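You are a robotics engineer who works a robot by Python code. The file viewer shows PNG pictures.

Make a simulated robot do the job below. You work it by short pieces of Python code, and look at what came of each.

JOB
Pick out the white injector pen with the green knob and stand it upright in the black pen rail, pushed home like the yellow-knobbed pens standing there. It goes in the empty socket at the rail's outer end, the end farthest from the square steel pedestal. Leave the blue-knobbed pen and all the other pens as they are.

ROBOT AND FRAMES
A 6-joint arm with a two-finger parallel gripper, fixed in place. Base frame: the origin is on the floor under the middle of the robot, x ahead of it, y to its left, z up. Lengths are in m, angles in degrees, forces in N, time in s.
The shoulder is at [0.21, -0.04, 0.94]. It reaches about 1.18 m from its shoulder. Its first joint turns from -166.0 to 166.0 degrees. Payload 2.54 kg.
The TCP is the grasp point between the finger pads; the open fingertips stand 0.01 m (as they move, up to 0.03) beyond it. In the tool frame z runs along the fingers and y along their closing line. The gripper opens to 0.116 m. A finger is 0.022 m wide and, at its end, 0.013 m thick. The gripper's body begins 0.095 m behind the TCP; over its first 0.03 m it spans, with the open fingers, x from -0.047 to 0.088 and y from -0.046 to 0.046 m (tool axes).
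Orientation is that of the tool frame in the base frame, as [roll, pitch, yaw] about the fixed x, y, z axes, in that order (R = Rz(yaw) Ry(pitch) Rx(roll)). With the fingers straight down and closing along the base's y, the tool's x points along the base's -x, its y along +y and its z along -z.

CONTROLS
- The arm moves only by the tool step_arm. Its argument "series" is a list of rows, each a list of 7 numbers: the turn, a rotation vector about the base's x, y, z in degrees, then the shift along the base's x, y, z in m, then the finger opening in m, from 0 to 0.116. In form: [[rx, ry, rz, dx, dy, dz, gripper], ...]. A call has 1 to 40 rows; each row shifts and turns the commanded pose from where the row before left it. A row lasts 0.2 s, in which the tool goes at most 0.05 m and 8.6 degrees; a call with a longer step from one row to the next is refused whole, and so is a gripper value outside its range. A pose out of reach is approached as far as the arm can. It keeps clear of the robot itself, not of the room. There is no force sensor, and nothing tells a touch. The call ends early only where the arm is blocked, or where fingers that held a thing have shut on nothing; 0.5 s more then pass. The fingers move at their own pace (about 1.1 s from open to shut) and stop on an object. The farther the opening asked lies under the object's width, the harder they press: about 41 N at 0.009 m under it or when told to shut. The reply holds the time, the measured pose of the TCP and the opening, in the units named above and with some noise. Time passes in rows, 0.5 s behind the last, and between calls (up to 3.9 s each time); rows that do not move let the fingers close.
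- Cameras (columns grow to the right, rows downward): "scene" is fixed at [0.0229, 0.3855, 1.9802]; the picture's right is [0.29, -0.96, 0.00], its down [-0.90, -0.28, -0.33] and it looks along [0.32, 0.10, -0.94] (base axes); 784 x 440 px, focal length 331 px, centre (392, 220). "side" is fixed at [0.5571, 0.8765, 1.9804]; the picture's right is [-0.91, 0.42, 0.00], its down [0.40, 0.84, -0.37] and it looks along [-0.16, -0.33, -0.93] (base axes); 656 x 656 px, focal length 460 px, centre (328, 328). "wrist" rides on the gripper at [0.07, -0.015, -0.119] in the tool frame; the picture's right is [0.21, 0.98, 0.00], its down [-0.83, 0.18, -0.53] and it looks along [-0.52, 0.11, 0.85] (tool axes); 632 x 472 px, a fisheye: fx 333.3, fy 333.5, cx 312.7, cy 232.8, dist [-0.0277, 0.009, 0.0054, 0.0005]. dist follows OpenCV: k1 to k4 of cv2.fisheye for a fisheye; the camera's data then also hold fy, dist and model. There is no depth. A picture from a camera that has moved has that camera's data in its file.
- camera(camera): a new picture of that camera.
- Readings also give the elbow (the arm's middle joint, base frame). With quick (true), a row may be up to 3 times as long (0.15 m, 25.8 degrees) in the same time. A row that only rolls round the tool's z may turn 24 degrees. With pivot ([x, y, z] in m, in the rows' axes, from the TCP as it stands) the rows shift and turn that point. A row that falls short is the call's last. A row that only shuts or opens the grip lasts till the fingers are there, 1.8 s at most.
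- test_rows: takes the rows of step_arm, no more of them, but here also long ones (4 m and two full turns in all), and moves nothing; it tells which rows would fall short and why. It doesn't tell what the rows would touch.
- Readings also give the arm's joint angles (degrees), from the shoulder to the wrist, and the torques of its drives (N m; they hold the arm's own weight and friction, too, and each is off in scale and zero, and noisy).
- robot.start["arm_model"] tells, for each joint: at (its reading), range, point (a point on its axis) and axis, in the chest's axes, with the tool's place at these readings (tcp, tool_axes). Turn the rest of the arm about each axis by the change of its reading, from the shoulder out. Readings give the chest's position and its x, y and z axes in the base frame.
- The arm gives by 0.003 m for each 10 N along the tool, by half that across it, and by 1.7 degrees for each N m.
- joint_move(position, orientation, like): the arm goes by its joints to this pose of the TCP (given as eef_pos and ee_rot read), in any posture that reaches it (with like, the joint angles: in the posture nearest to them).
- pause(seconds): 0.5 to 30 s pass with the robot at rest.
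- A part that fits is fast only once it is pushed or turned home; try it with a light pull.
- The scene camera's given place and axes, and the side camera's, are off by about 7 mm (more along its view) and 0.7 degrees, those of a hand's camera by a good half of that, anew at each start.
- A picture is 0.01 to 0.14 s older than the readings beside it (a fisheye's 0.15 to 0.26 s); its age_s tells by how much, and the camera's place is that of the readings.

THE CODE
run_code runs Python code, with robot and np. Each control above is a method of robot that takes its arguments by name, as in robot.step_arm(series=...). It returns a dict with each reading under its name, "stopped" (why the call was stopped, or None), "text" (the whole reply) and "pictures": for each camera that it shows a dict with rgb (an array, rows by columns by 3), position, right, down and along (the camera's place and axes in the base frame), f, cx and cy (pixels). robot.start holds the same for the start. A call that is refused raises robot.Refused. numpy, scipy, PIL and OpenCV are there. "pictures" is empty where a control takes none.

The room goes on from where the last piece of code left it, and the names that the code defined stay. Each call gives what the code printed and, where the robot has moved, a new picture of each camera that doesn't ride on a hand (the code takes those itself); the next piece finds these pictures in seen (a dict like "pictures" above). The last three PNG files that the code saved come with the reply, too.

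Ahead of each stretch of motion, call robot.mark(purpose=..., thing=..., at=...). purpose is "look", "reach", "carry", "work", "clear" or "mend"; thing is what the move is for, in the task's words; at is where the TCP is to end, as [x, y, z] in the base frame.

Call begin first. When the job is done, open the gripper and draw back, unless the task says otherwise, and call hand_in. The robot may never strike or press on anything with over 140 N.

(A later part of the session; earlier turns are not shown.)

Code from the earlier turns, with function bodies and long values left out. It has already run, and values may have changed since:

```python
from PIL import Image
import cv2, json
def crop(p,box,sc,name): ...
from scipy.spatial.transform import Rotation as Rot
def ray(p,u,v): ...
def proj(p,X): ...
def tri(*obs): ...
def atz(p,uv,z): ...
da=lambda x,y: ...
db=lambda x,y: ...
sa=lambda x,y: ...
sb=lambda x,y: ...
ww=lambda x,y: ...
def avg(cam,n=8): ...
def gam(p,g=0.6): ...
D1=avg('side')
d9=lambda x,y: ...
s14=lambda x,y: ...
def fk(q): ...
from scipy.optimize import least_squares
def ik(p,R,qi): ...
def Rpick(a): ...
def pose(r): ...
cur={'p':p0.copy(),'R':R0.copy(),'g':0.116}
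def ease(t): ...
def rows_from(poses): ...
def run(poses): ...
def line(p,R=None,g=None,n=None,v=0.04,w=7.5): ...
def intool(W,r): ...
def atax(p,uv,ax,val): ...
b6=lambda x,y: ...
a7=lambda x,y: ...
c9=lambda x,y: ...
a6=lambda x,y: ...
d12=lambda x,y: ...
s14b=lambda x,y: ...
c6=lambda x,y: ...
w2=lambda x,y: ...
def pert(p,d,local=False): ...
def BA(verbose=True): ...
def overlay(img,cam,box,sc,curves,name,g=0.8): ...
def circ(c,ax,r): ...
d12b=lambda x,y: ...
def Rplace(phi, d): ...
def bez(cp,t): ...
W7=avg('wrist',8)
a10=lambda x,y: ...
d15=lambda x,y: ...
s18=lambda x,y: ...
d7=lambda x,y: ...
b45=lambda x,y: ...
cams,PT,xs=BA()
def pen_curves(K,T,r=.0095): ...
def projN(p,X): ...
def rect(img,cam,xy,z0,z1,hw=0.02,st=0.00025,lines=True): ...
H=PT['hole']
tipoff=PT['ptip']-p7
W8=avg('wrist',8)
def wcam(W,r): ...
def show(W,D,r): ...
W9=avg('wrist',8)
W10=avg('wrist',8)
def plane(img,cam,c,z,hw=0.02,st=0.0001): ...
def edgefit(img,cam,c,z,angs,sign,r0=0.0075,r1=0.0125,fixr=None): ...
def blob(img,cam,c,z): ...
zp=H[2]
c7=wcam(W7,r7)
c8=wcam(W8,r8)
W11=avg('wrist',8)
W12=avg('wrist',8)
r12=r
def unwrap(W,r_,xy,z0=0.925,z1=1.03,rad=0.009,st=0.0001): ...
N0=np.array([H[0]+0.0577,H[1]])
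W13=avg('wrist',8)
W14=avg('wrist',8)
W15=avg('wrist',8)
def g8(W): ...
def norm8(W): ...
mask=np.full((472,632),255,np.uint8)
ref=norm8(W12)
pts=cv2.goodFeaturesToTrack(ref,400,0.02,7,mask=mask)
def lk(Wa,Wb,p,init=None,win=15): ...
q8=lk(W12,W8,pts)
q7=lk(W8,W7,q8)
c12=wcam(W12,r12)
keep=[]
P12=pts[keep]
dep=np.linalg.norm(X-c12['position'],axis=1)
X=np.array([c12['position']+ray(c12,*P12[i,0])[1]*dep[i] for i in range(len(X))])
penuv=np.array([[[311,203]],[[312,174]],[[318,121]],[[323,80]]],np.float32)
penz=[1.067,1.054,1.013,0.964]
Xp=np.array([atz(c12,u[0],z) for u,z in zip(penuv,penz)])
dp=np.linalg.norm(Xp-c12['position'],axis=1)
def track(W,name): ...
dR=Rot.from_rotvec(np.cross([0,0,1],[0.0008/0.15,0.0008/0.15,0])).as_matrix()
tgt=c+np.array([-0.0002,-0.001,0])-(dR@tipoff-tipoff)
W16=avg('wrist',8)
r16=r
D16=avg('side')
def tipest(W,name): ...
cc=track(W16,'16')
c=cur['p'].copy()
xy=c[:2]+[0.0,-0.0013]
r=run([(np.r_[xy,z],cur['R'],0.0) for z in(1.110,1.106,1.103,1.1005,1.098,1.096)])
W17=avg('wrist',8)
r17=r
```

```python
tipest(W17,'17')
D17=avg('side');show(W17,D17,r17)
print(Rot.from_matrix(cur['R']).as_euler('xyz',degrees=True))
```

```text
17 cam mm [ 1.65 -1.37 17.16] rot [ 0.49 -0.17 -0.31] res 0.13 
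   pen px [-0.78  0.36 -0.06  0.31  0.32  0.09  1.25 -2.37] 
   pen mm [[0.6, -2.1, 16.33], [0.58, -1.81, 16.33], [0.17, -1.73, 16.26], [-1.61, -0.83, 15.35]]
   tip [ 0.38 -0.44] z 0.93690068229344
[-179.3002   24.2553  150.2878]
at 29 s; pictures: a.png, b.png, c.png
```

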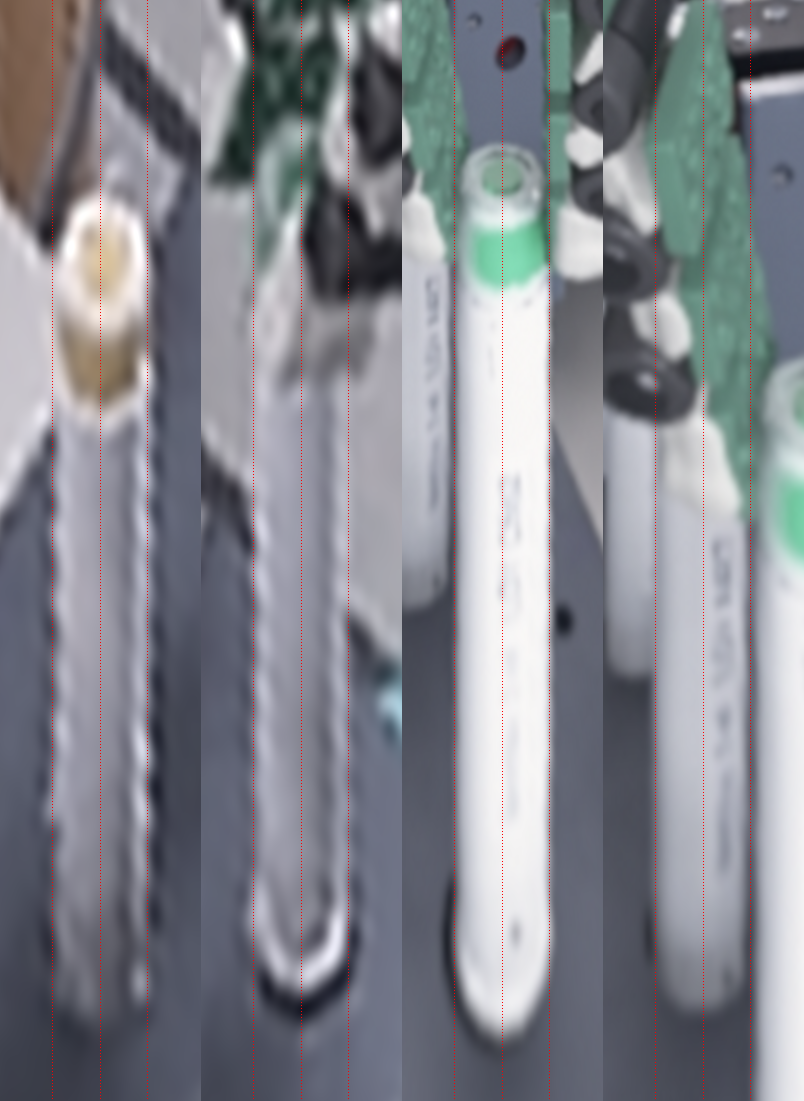

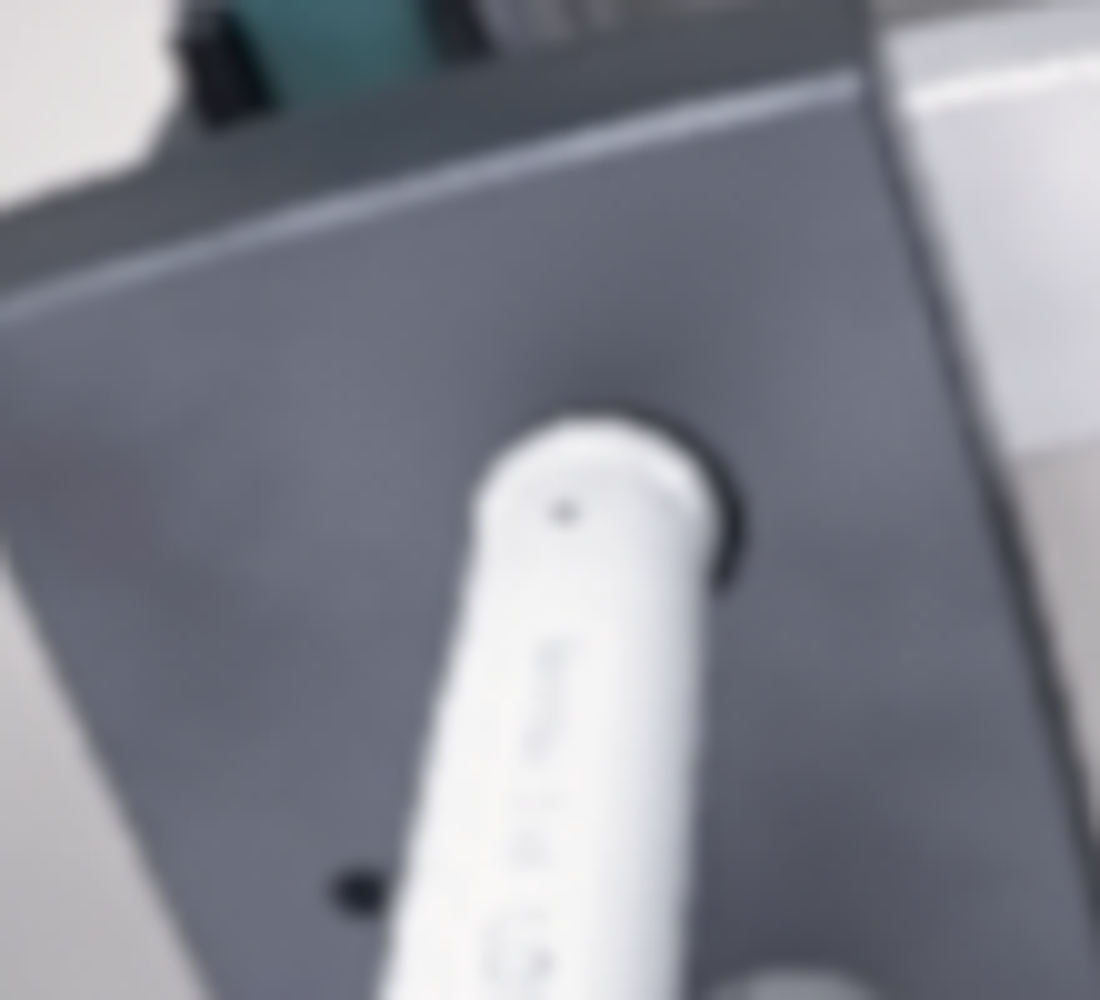

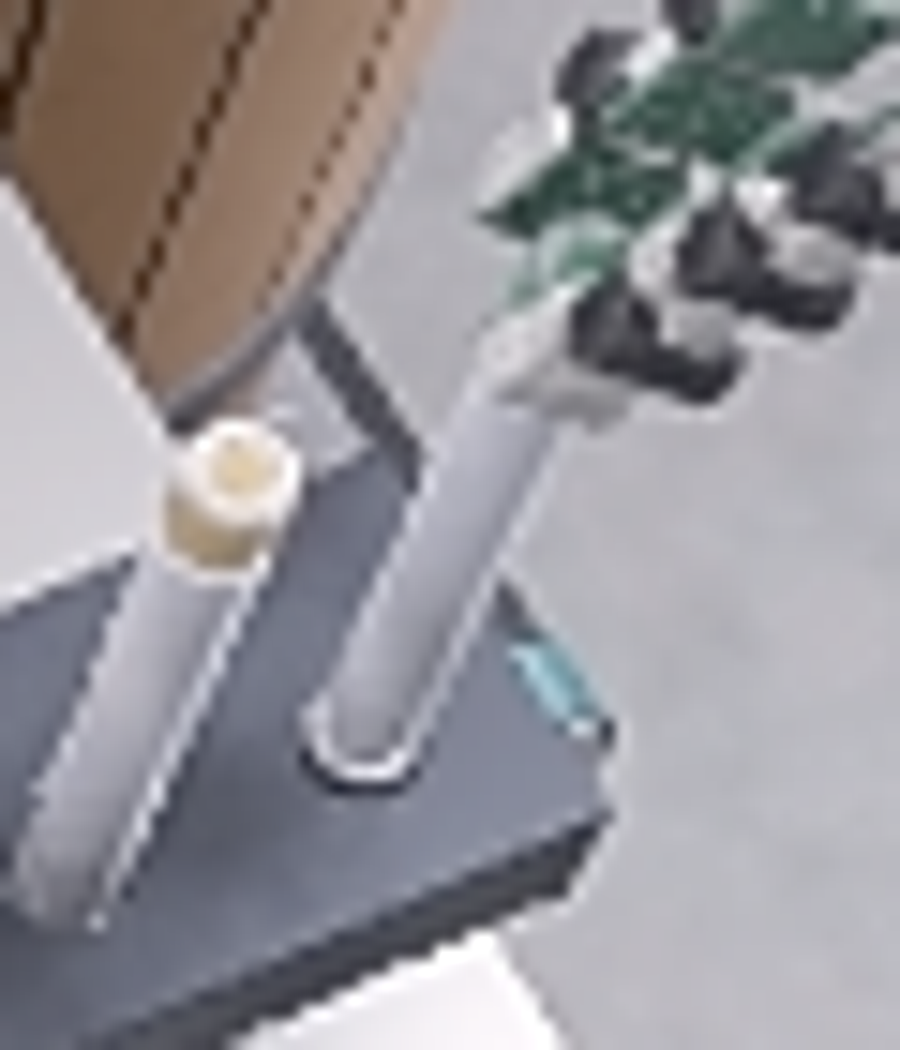

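```python
c=cur['p'].copy()
tgt=np.array([c[0]+0.0006,c[1]+0.0009,1.1013])
robot.mark(purpose='mend',thing='white injector pen with the green knob',at=[float(v) for v in tgt])
r=run([(np.array([c[0]+0.0003,c[1]+0.0004,1.0995]),cur['R'],0.0),(tgt,cur['R'],0.0)])
W18=avg('wrist',8);r18=r
tipest(W18,'18')
crop(gam(W18,0.9),(270,10,380,110),8,'b.png')
```

```text
time: 29.9
eef_pos: [0.0353, 0.5006, 1.1019]
ee_rot: [-179.2, 24.0, 150.2]
grip_width: 0.0185
joint angles: [-113.8, 19.9, 0.0, 94.5, -14.2, 109.6, 141.3]
joint torques: [-1.29, -27.6, 0.78, -16.28, -0.61, 0.5, 0.22]
elbow: [0.1496, 0.0975, 1.3593]
joints allow a turn about the tool's z of: [30.0, -310.0]
chest position: [0.2107, 0.0009, 0.9398]
chest axes: [[1.0, 0.0, -0.0003], [0.0, 1.0, -0.0012], [0.0003, 0.0012, 1.0]]
stopped None cmd [0.0349 0.4987 1.1013]
18 cam mm [ 2.11  0.57 17.17] rot [ 0.49 -0.25 -0.38] res 0.13 
   pen px [-0.74  0.37 -0.09  0.26  0.35  0.08  1.2  -1.97] 
   pen mm [[1.0, -0.36, 16.36], [0.95, -0.12, 16.35], [0.54, -0.07, 16.29], [-1.03, 0.62, 15.53]]
   tip [0.71 0.9 ] z 0.9369069825907357
at 30 s; pictures: scene, side, b.png
```

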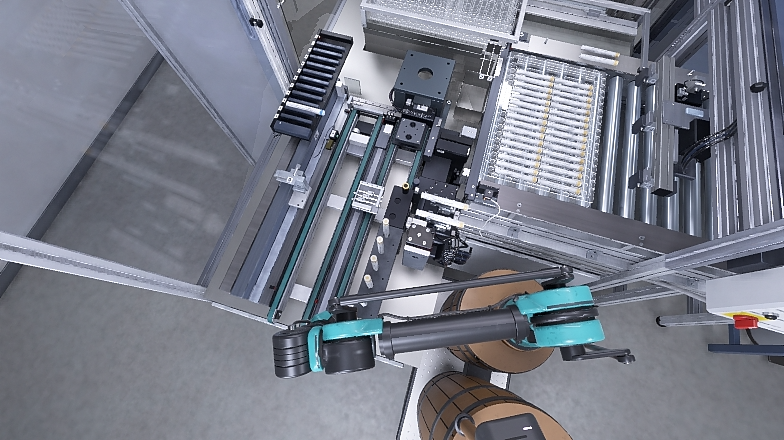

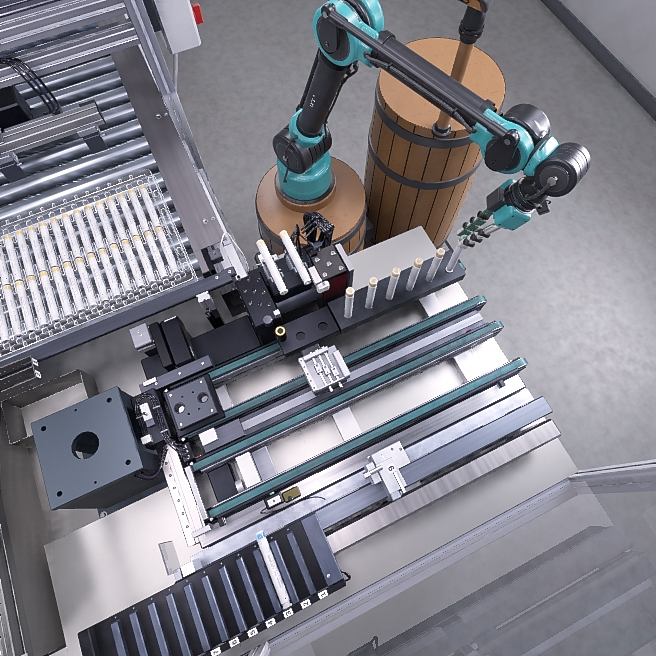

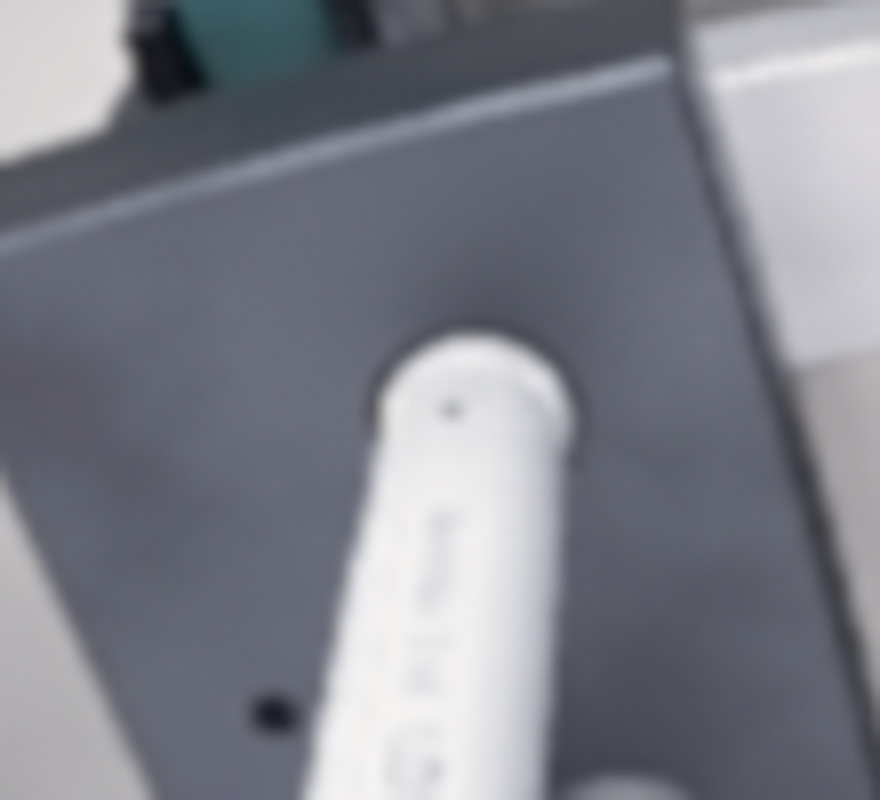

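```python
c=cur['p'].copy();xy=c[:2]+[0.0006,0.0001]
robot.mark(purpose='work',thing='white injector pen with the green knob',at=[0.035,0.499,1.085])
def quiet(poses):
    r=robot.step_arm(series=rows_from(poses));cur['p'],cur['R'],cur['g']=poses[-1]
    print('cmd',cur['p'],'pos',r['eef_pos'],'tq',r['joint torques'],r['stopped']);return r
r=quiet([(np.r_[xy,z],cur['R'],0.0) for z in(1.1008,1.0995,1.098,1.0965)])
log=[]
if r['joint torques'][3]<-15:
    for zs in((1.093,1.089,1.0865),(1.085,1.0835),(1.081,1.078)):
        r=quiet([(np.r_[xy,z],cur['R'],0.0) for z in zs]);W=avg('wrist',6);log.append((W,r));track(W,str(zs[-1]))
W19=avg('wrist',8);r19=r
Image.fromarray(np.hstack([unwrap(W19,r19,H),unwrap(W19,r19,N0)])).save('a.png')
crop(gam(W19,0.9),(295,45,385,145),10,'b.png')
```

```text
cmd [0.0355 0.4988 1.0965] pos [0.0344, 0.5005, 1.0976] tq [-0.72, -27.83, 0.71, -15.65, -0.61, 0.53, 0.17] None
cmd [0.0355 0.4988 1.0865] pos [0.0354, 0.4997, 1.0859] tq [-0.88, -28.08, 0.97, -15.93, -0.55, 0.44, 0.23] None
1.0865 cam mm [ 2.26 -0.65  4.99] rot [ 0.33 -0.13 -0.24] res 0.11 
   pen px [-0.85  0.37 -0.08  0.26  0.33  0.07  0.96 -1.16] 
   pen mm [[1.53, -1.34, 4.5], [1.54, -1.02, 4.46], [1.27, -0.9, 4.39], [0.34, -0.38, 3.93]]
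cmd [0.0355 0.4988 1.0835] pos [0.0348, 0.4997, 1.0857] tq [-0.63, -27.49, 0.6, -16.48, -0.45, 0.6, 0.24] None
1.0835 cam mm [ 2.25 -0.82  1.15] rot [ 0.34 -0.13 -0.23] res 0.11 
   pen px [-0.86  0.37 -0.05  0.27  0.31  0.04  0.92 -0.8 ] 
   pen mm [[1.49, -1.5, 0.62], [1.5, -1.17, 0.59], [1.2, -1.05, 0.5], [0.48, -0.61, 0.18]]
cmd [0.0355 0.4988 1.078 ] pos [0.0347, 0.4996, 1.0855] tq [-2.02, -25.26, 1.12, -9.36, 0.23, -0.42, 0.26] None
1.078 cam mm [1.96 0.04 0.54] rot [ 0.24 -0.09 -0.14] res 0.1 
   pen px [-0.86  0.36  0.    0.29  0.34  0.04  0.96 -0.72] 
   pen mm [[1.42, -0.55, 0.21], [1.48, -0.18, 0.17], [1.26, -0.03, 0.08], [0.7, 0.47, -0.22]]
small shift [-0.6134  1.6806]
small shift [-0.6134  1.6806]
at 34 s; pictures: scene, side, a.png, b.png
```

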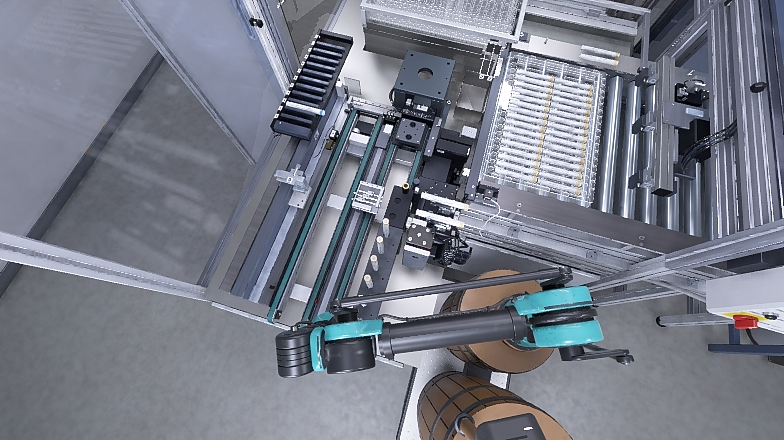

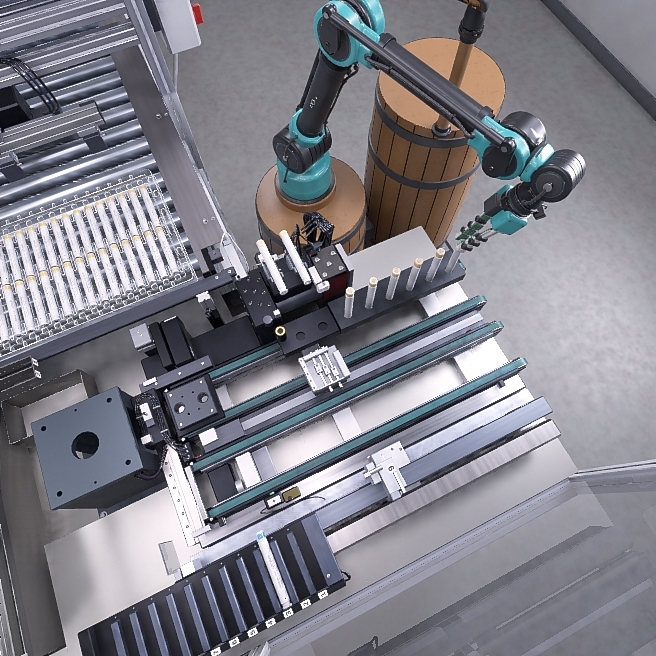

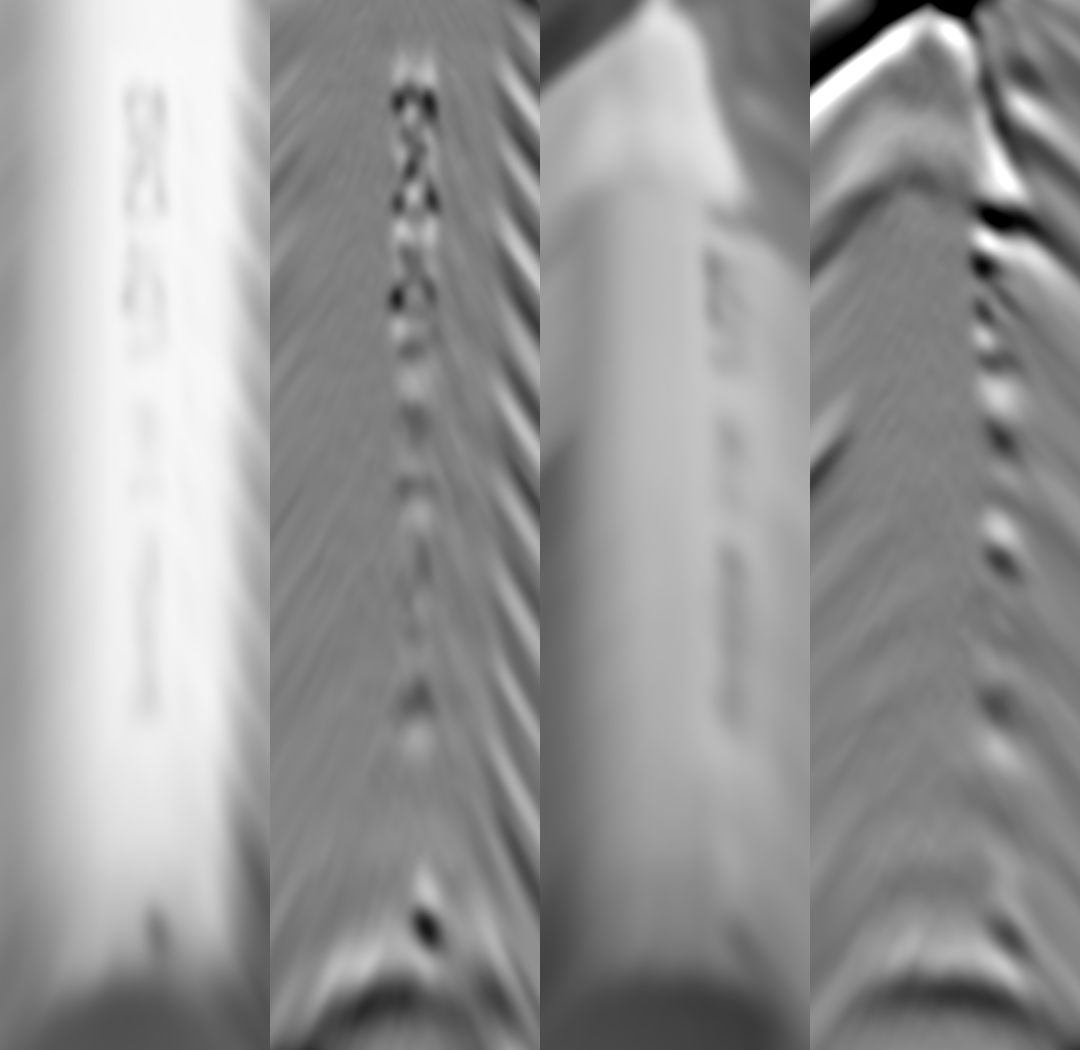

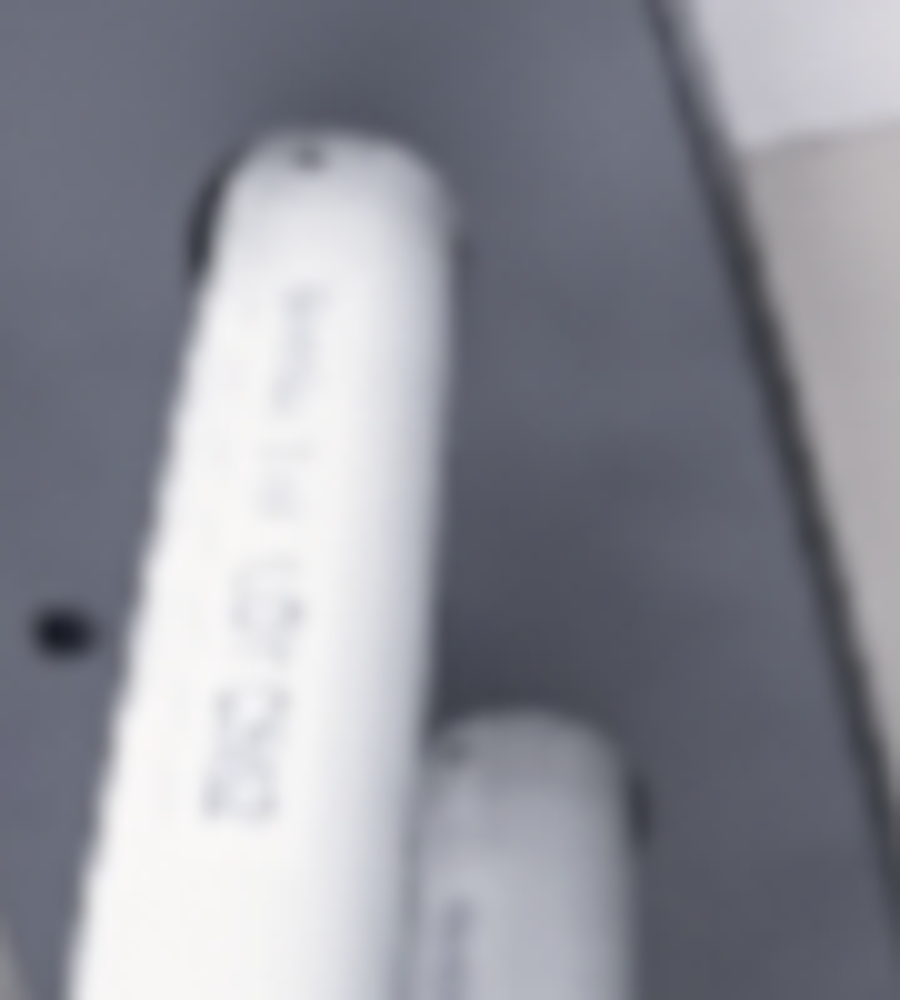

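```python
c=cur['p'].copy();R=cur['R']
pe=np.array([c[0]-0.015,c[1]+0.03,1.19])
robot.mark(purpose='clear',thing='white injector pen with the green knob',at=[float(v) for v in pe])
p1=np.array([c[0],c[1],1.083])
ps=[(np.array([c[0],c[1],1.081]),R,0.0),(p1,R,0.0),(p1,R,0.05)]
cp=[p1,p1+[0,0,0.05],pe]
ps+=[(bez(cp,ease(i/7)),R,0.05 if i<3 else 0.116) for i in range(1,8)]
r=run(ps)
W20=avg('wrist',8);r20=r;D20=avg('side');S20=avg('scene')
ims=[rect(D20,cams['D'],PT[k],0.9,1.1,st=0.0002)[0] for k in('top1','top0','hole')]+[rect(W20,wcam(W20,r),H,0.9,1.1,st=0.0002)[0],rect(W20,wcam(W20,r),N0,0.9,1.1,st=0.0002)[0],rect(W20,wcam(W20,r),N0+[0.0577,0],0.9,1.1,st=0.0002)[0]]
Image.fromarray(np.hstack(ims)).save('a.png')
crop(gam(W20,0.9),(220,0,460,240),4.5,'b.png')
crop(gam(D20,0.9),(325,205,495,335),6,'c.png')
```

```text
time: 36.5
eef_pos: [0.021, 0.5304, 1.191]
ee_rot: [-179.3, 24.5, 150.3]
grip_width: 0.1161
joint angles: [-114.0, 25.7, 0.0, 79.1, -14.5, 110.0, 141.4]
joint torques: [-1.71, -30.99, 0.66, -15.41, -0.59, 0.56, 0.23]
elbow: [0.1319, 0.1362, 1.3418]
joints allow a turn about the tool's z of: [30.0, -310.0]
chest position: [0.2106, 0.0011, 0.9399]
chest axes: [[1.0, 0.0, -0.0002], [0.0, 1.0, -0.0014], [0.0002, 0.0014, 1.0]]
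stopped None cmd [0.0205 0.5288 1.19  ]
at 36 s; pictures: scene, side, a.png, b.png, c.png
```

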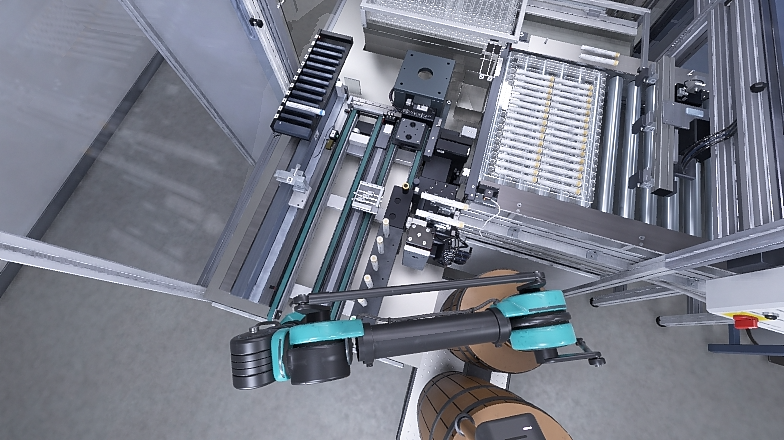

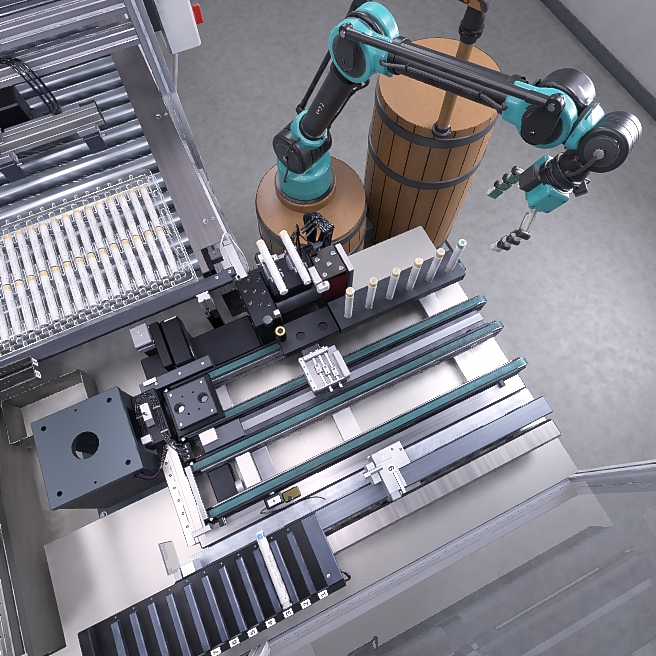

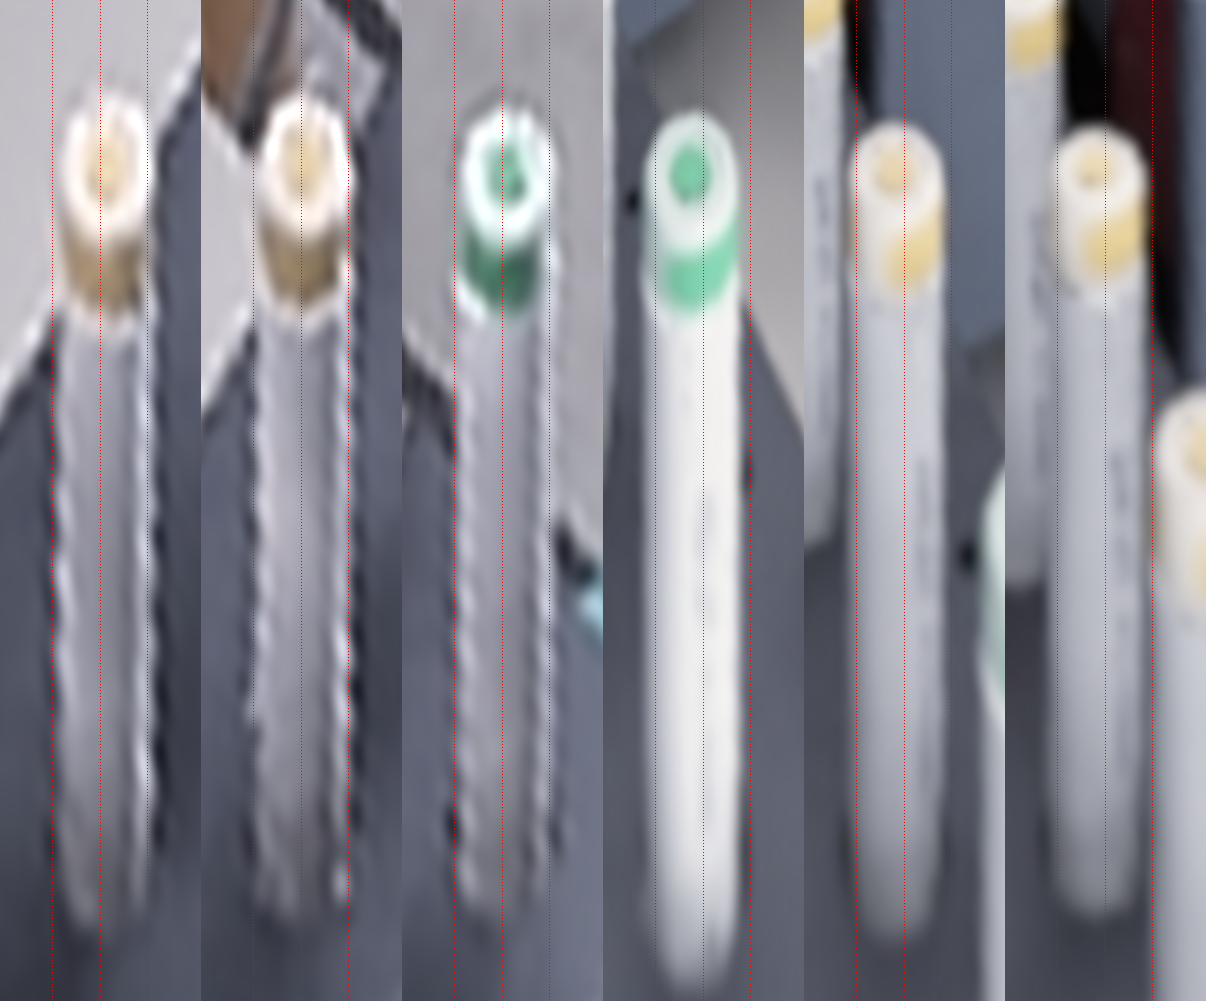

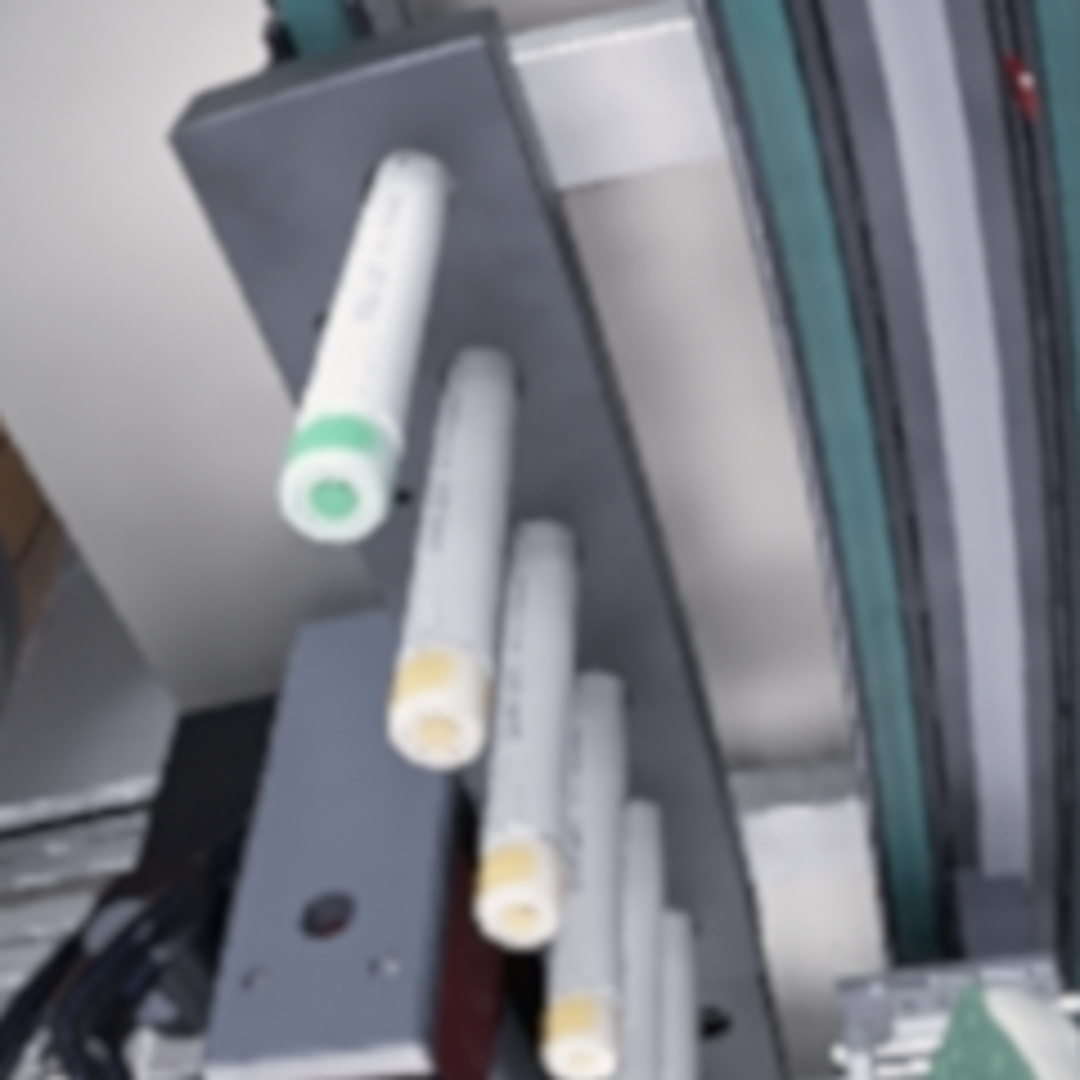

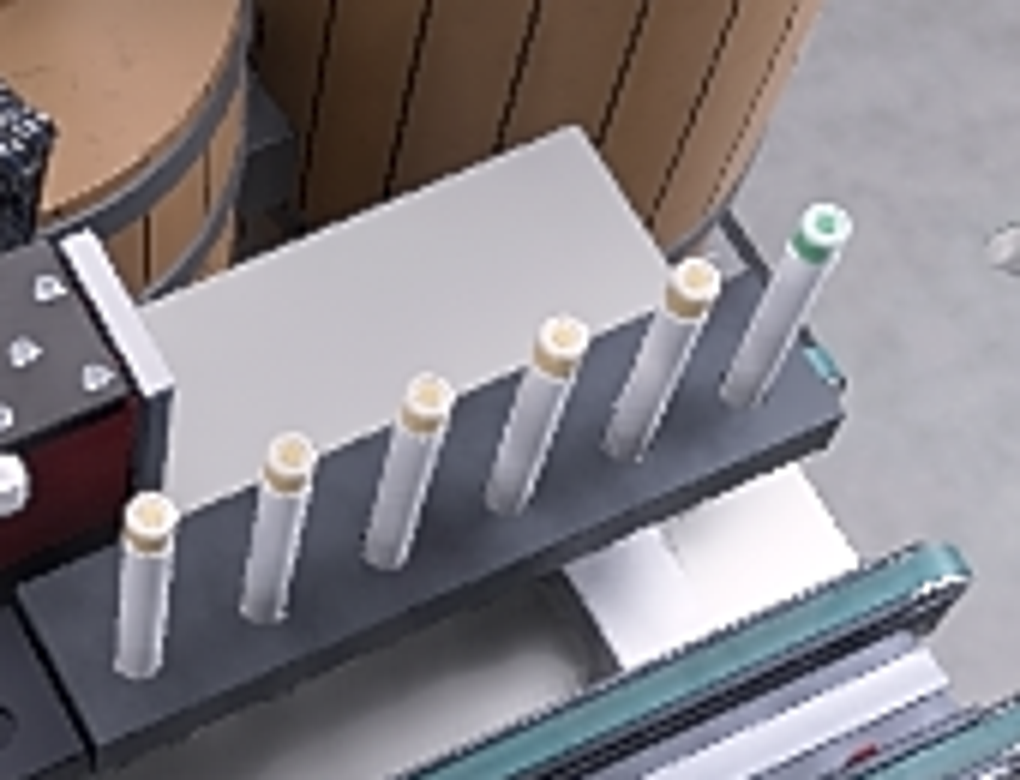

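```python
c20=wcam(W20,r20);d6=lambda x,y:(325+x/6,205+y/6)
for n,a,b in(('green',(334,498),(827,223)),('y1',(437,736),(695,278)),('y2',(520,916),(562,335)),('y3',(581,1055),(428,394))):
    print(n,tri((c20,b45(*a)),(cams['D'],d6(*b))))
a=cv2.GaussianBlur(D1['rgb'].astype(float),(0,0),0.8);b=cv2.GaussianBlur(D20['rgb'].astype(float),(0,0),0.8)
Image.fromarray((np.abs(a-b*a.mean()/b.mean())*3).clip(0,255).astype(np.uint8)).resize((984,984)).save('a.png')
```

```text
green (array([0.0375, 0.4981, 1.0672]), [0.0008, 0.0008])
y1 (array([0.0954, 0.4971, 1.0673]), [0.0007, 0.0007])
y2 (array([0.1528, 0.4968, 1.0664]), [0.001, 0.001])
y3 (array([0.21  , 0.4965, 1.0653]), [0.0009, 0.0009])
at 36 s; pictures: a.png
```

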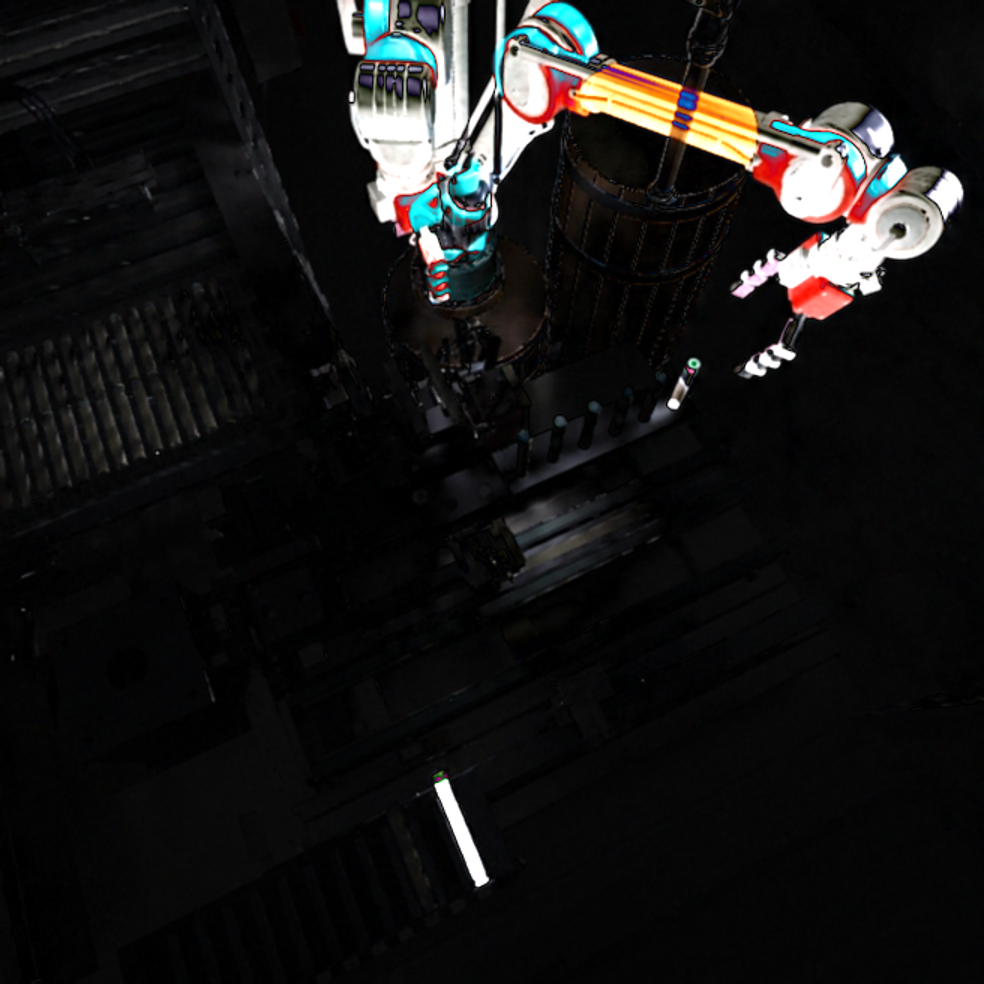

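Request:
hand_in()

```text
Handed in.
```

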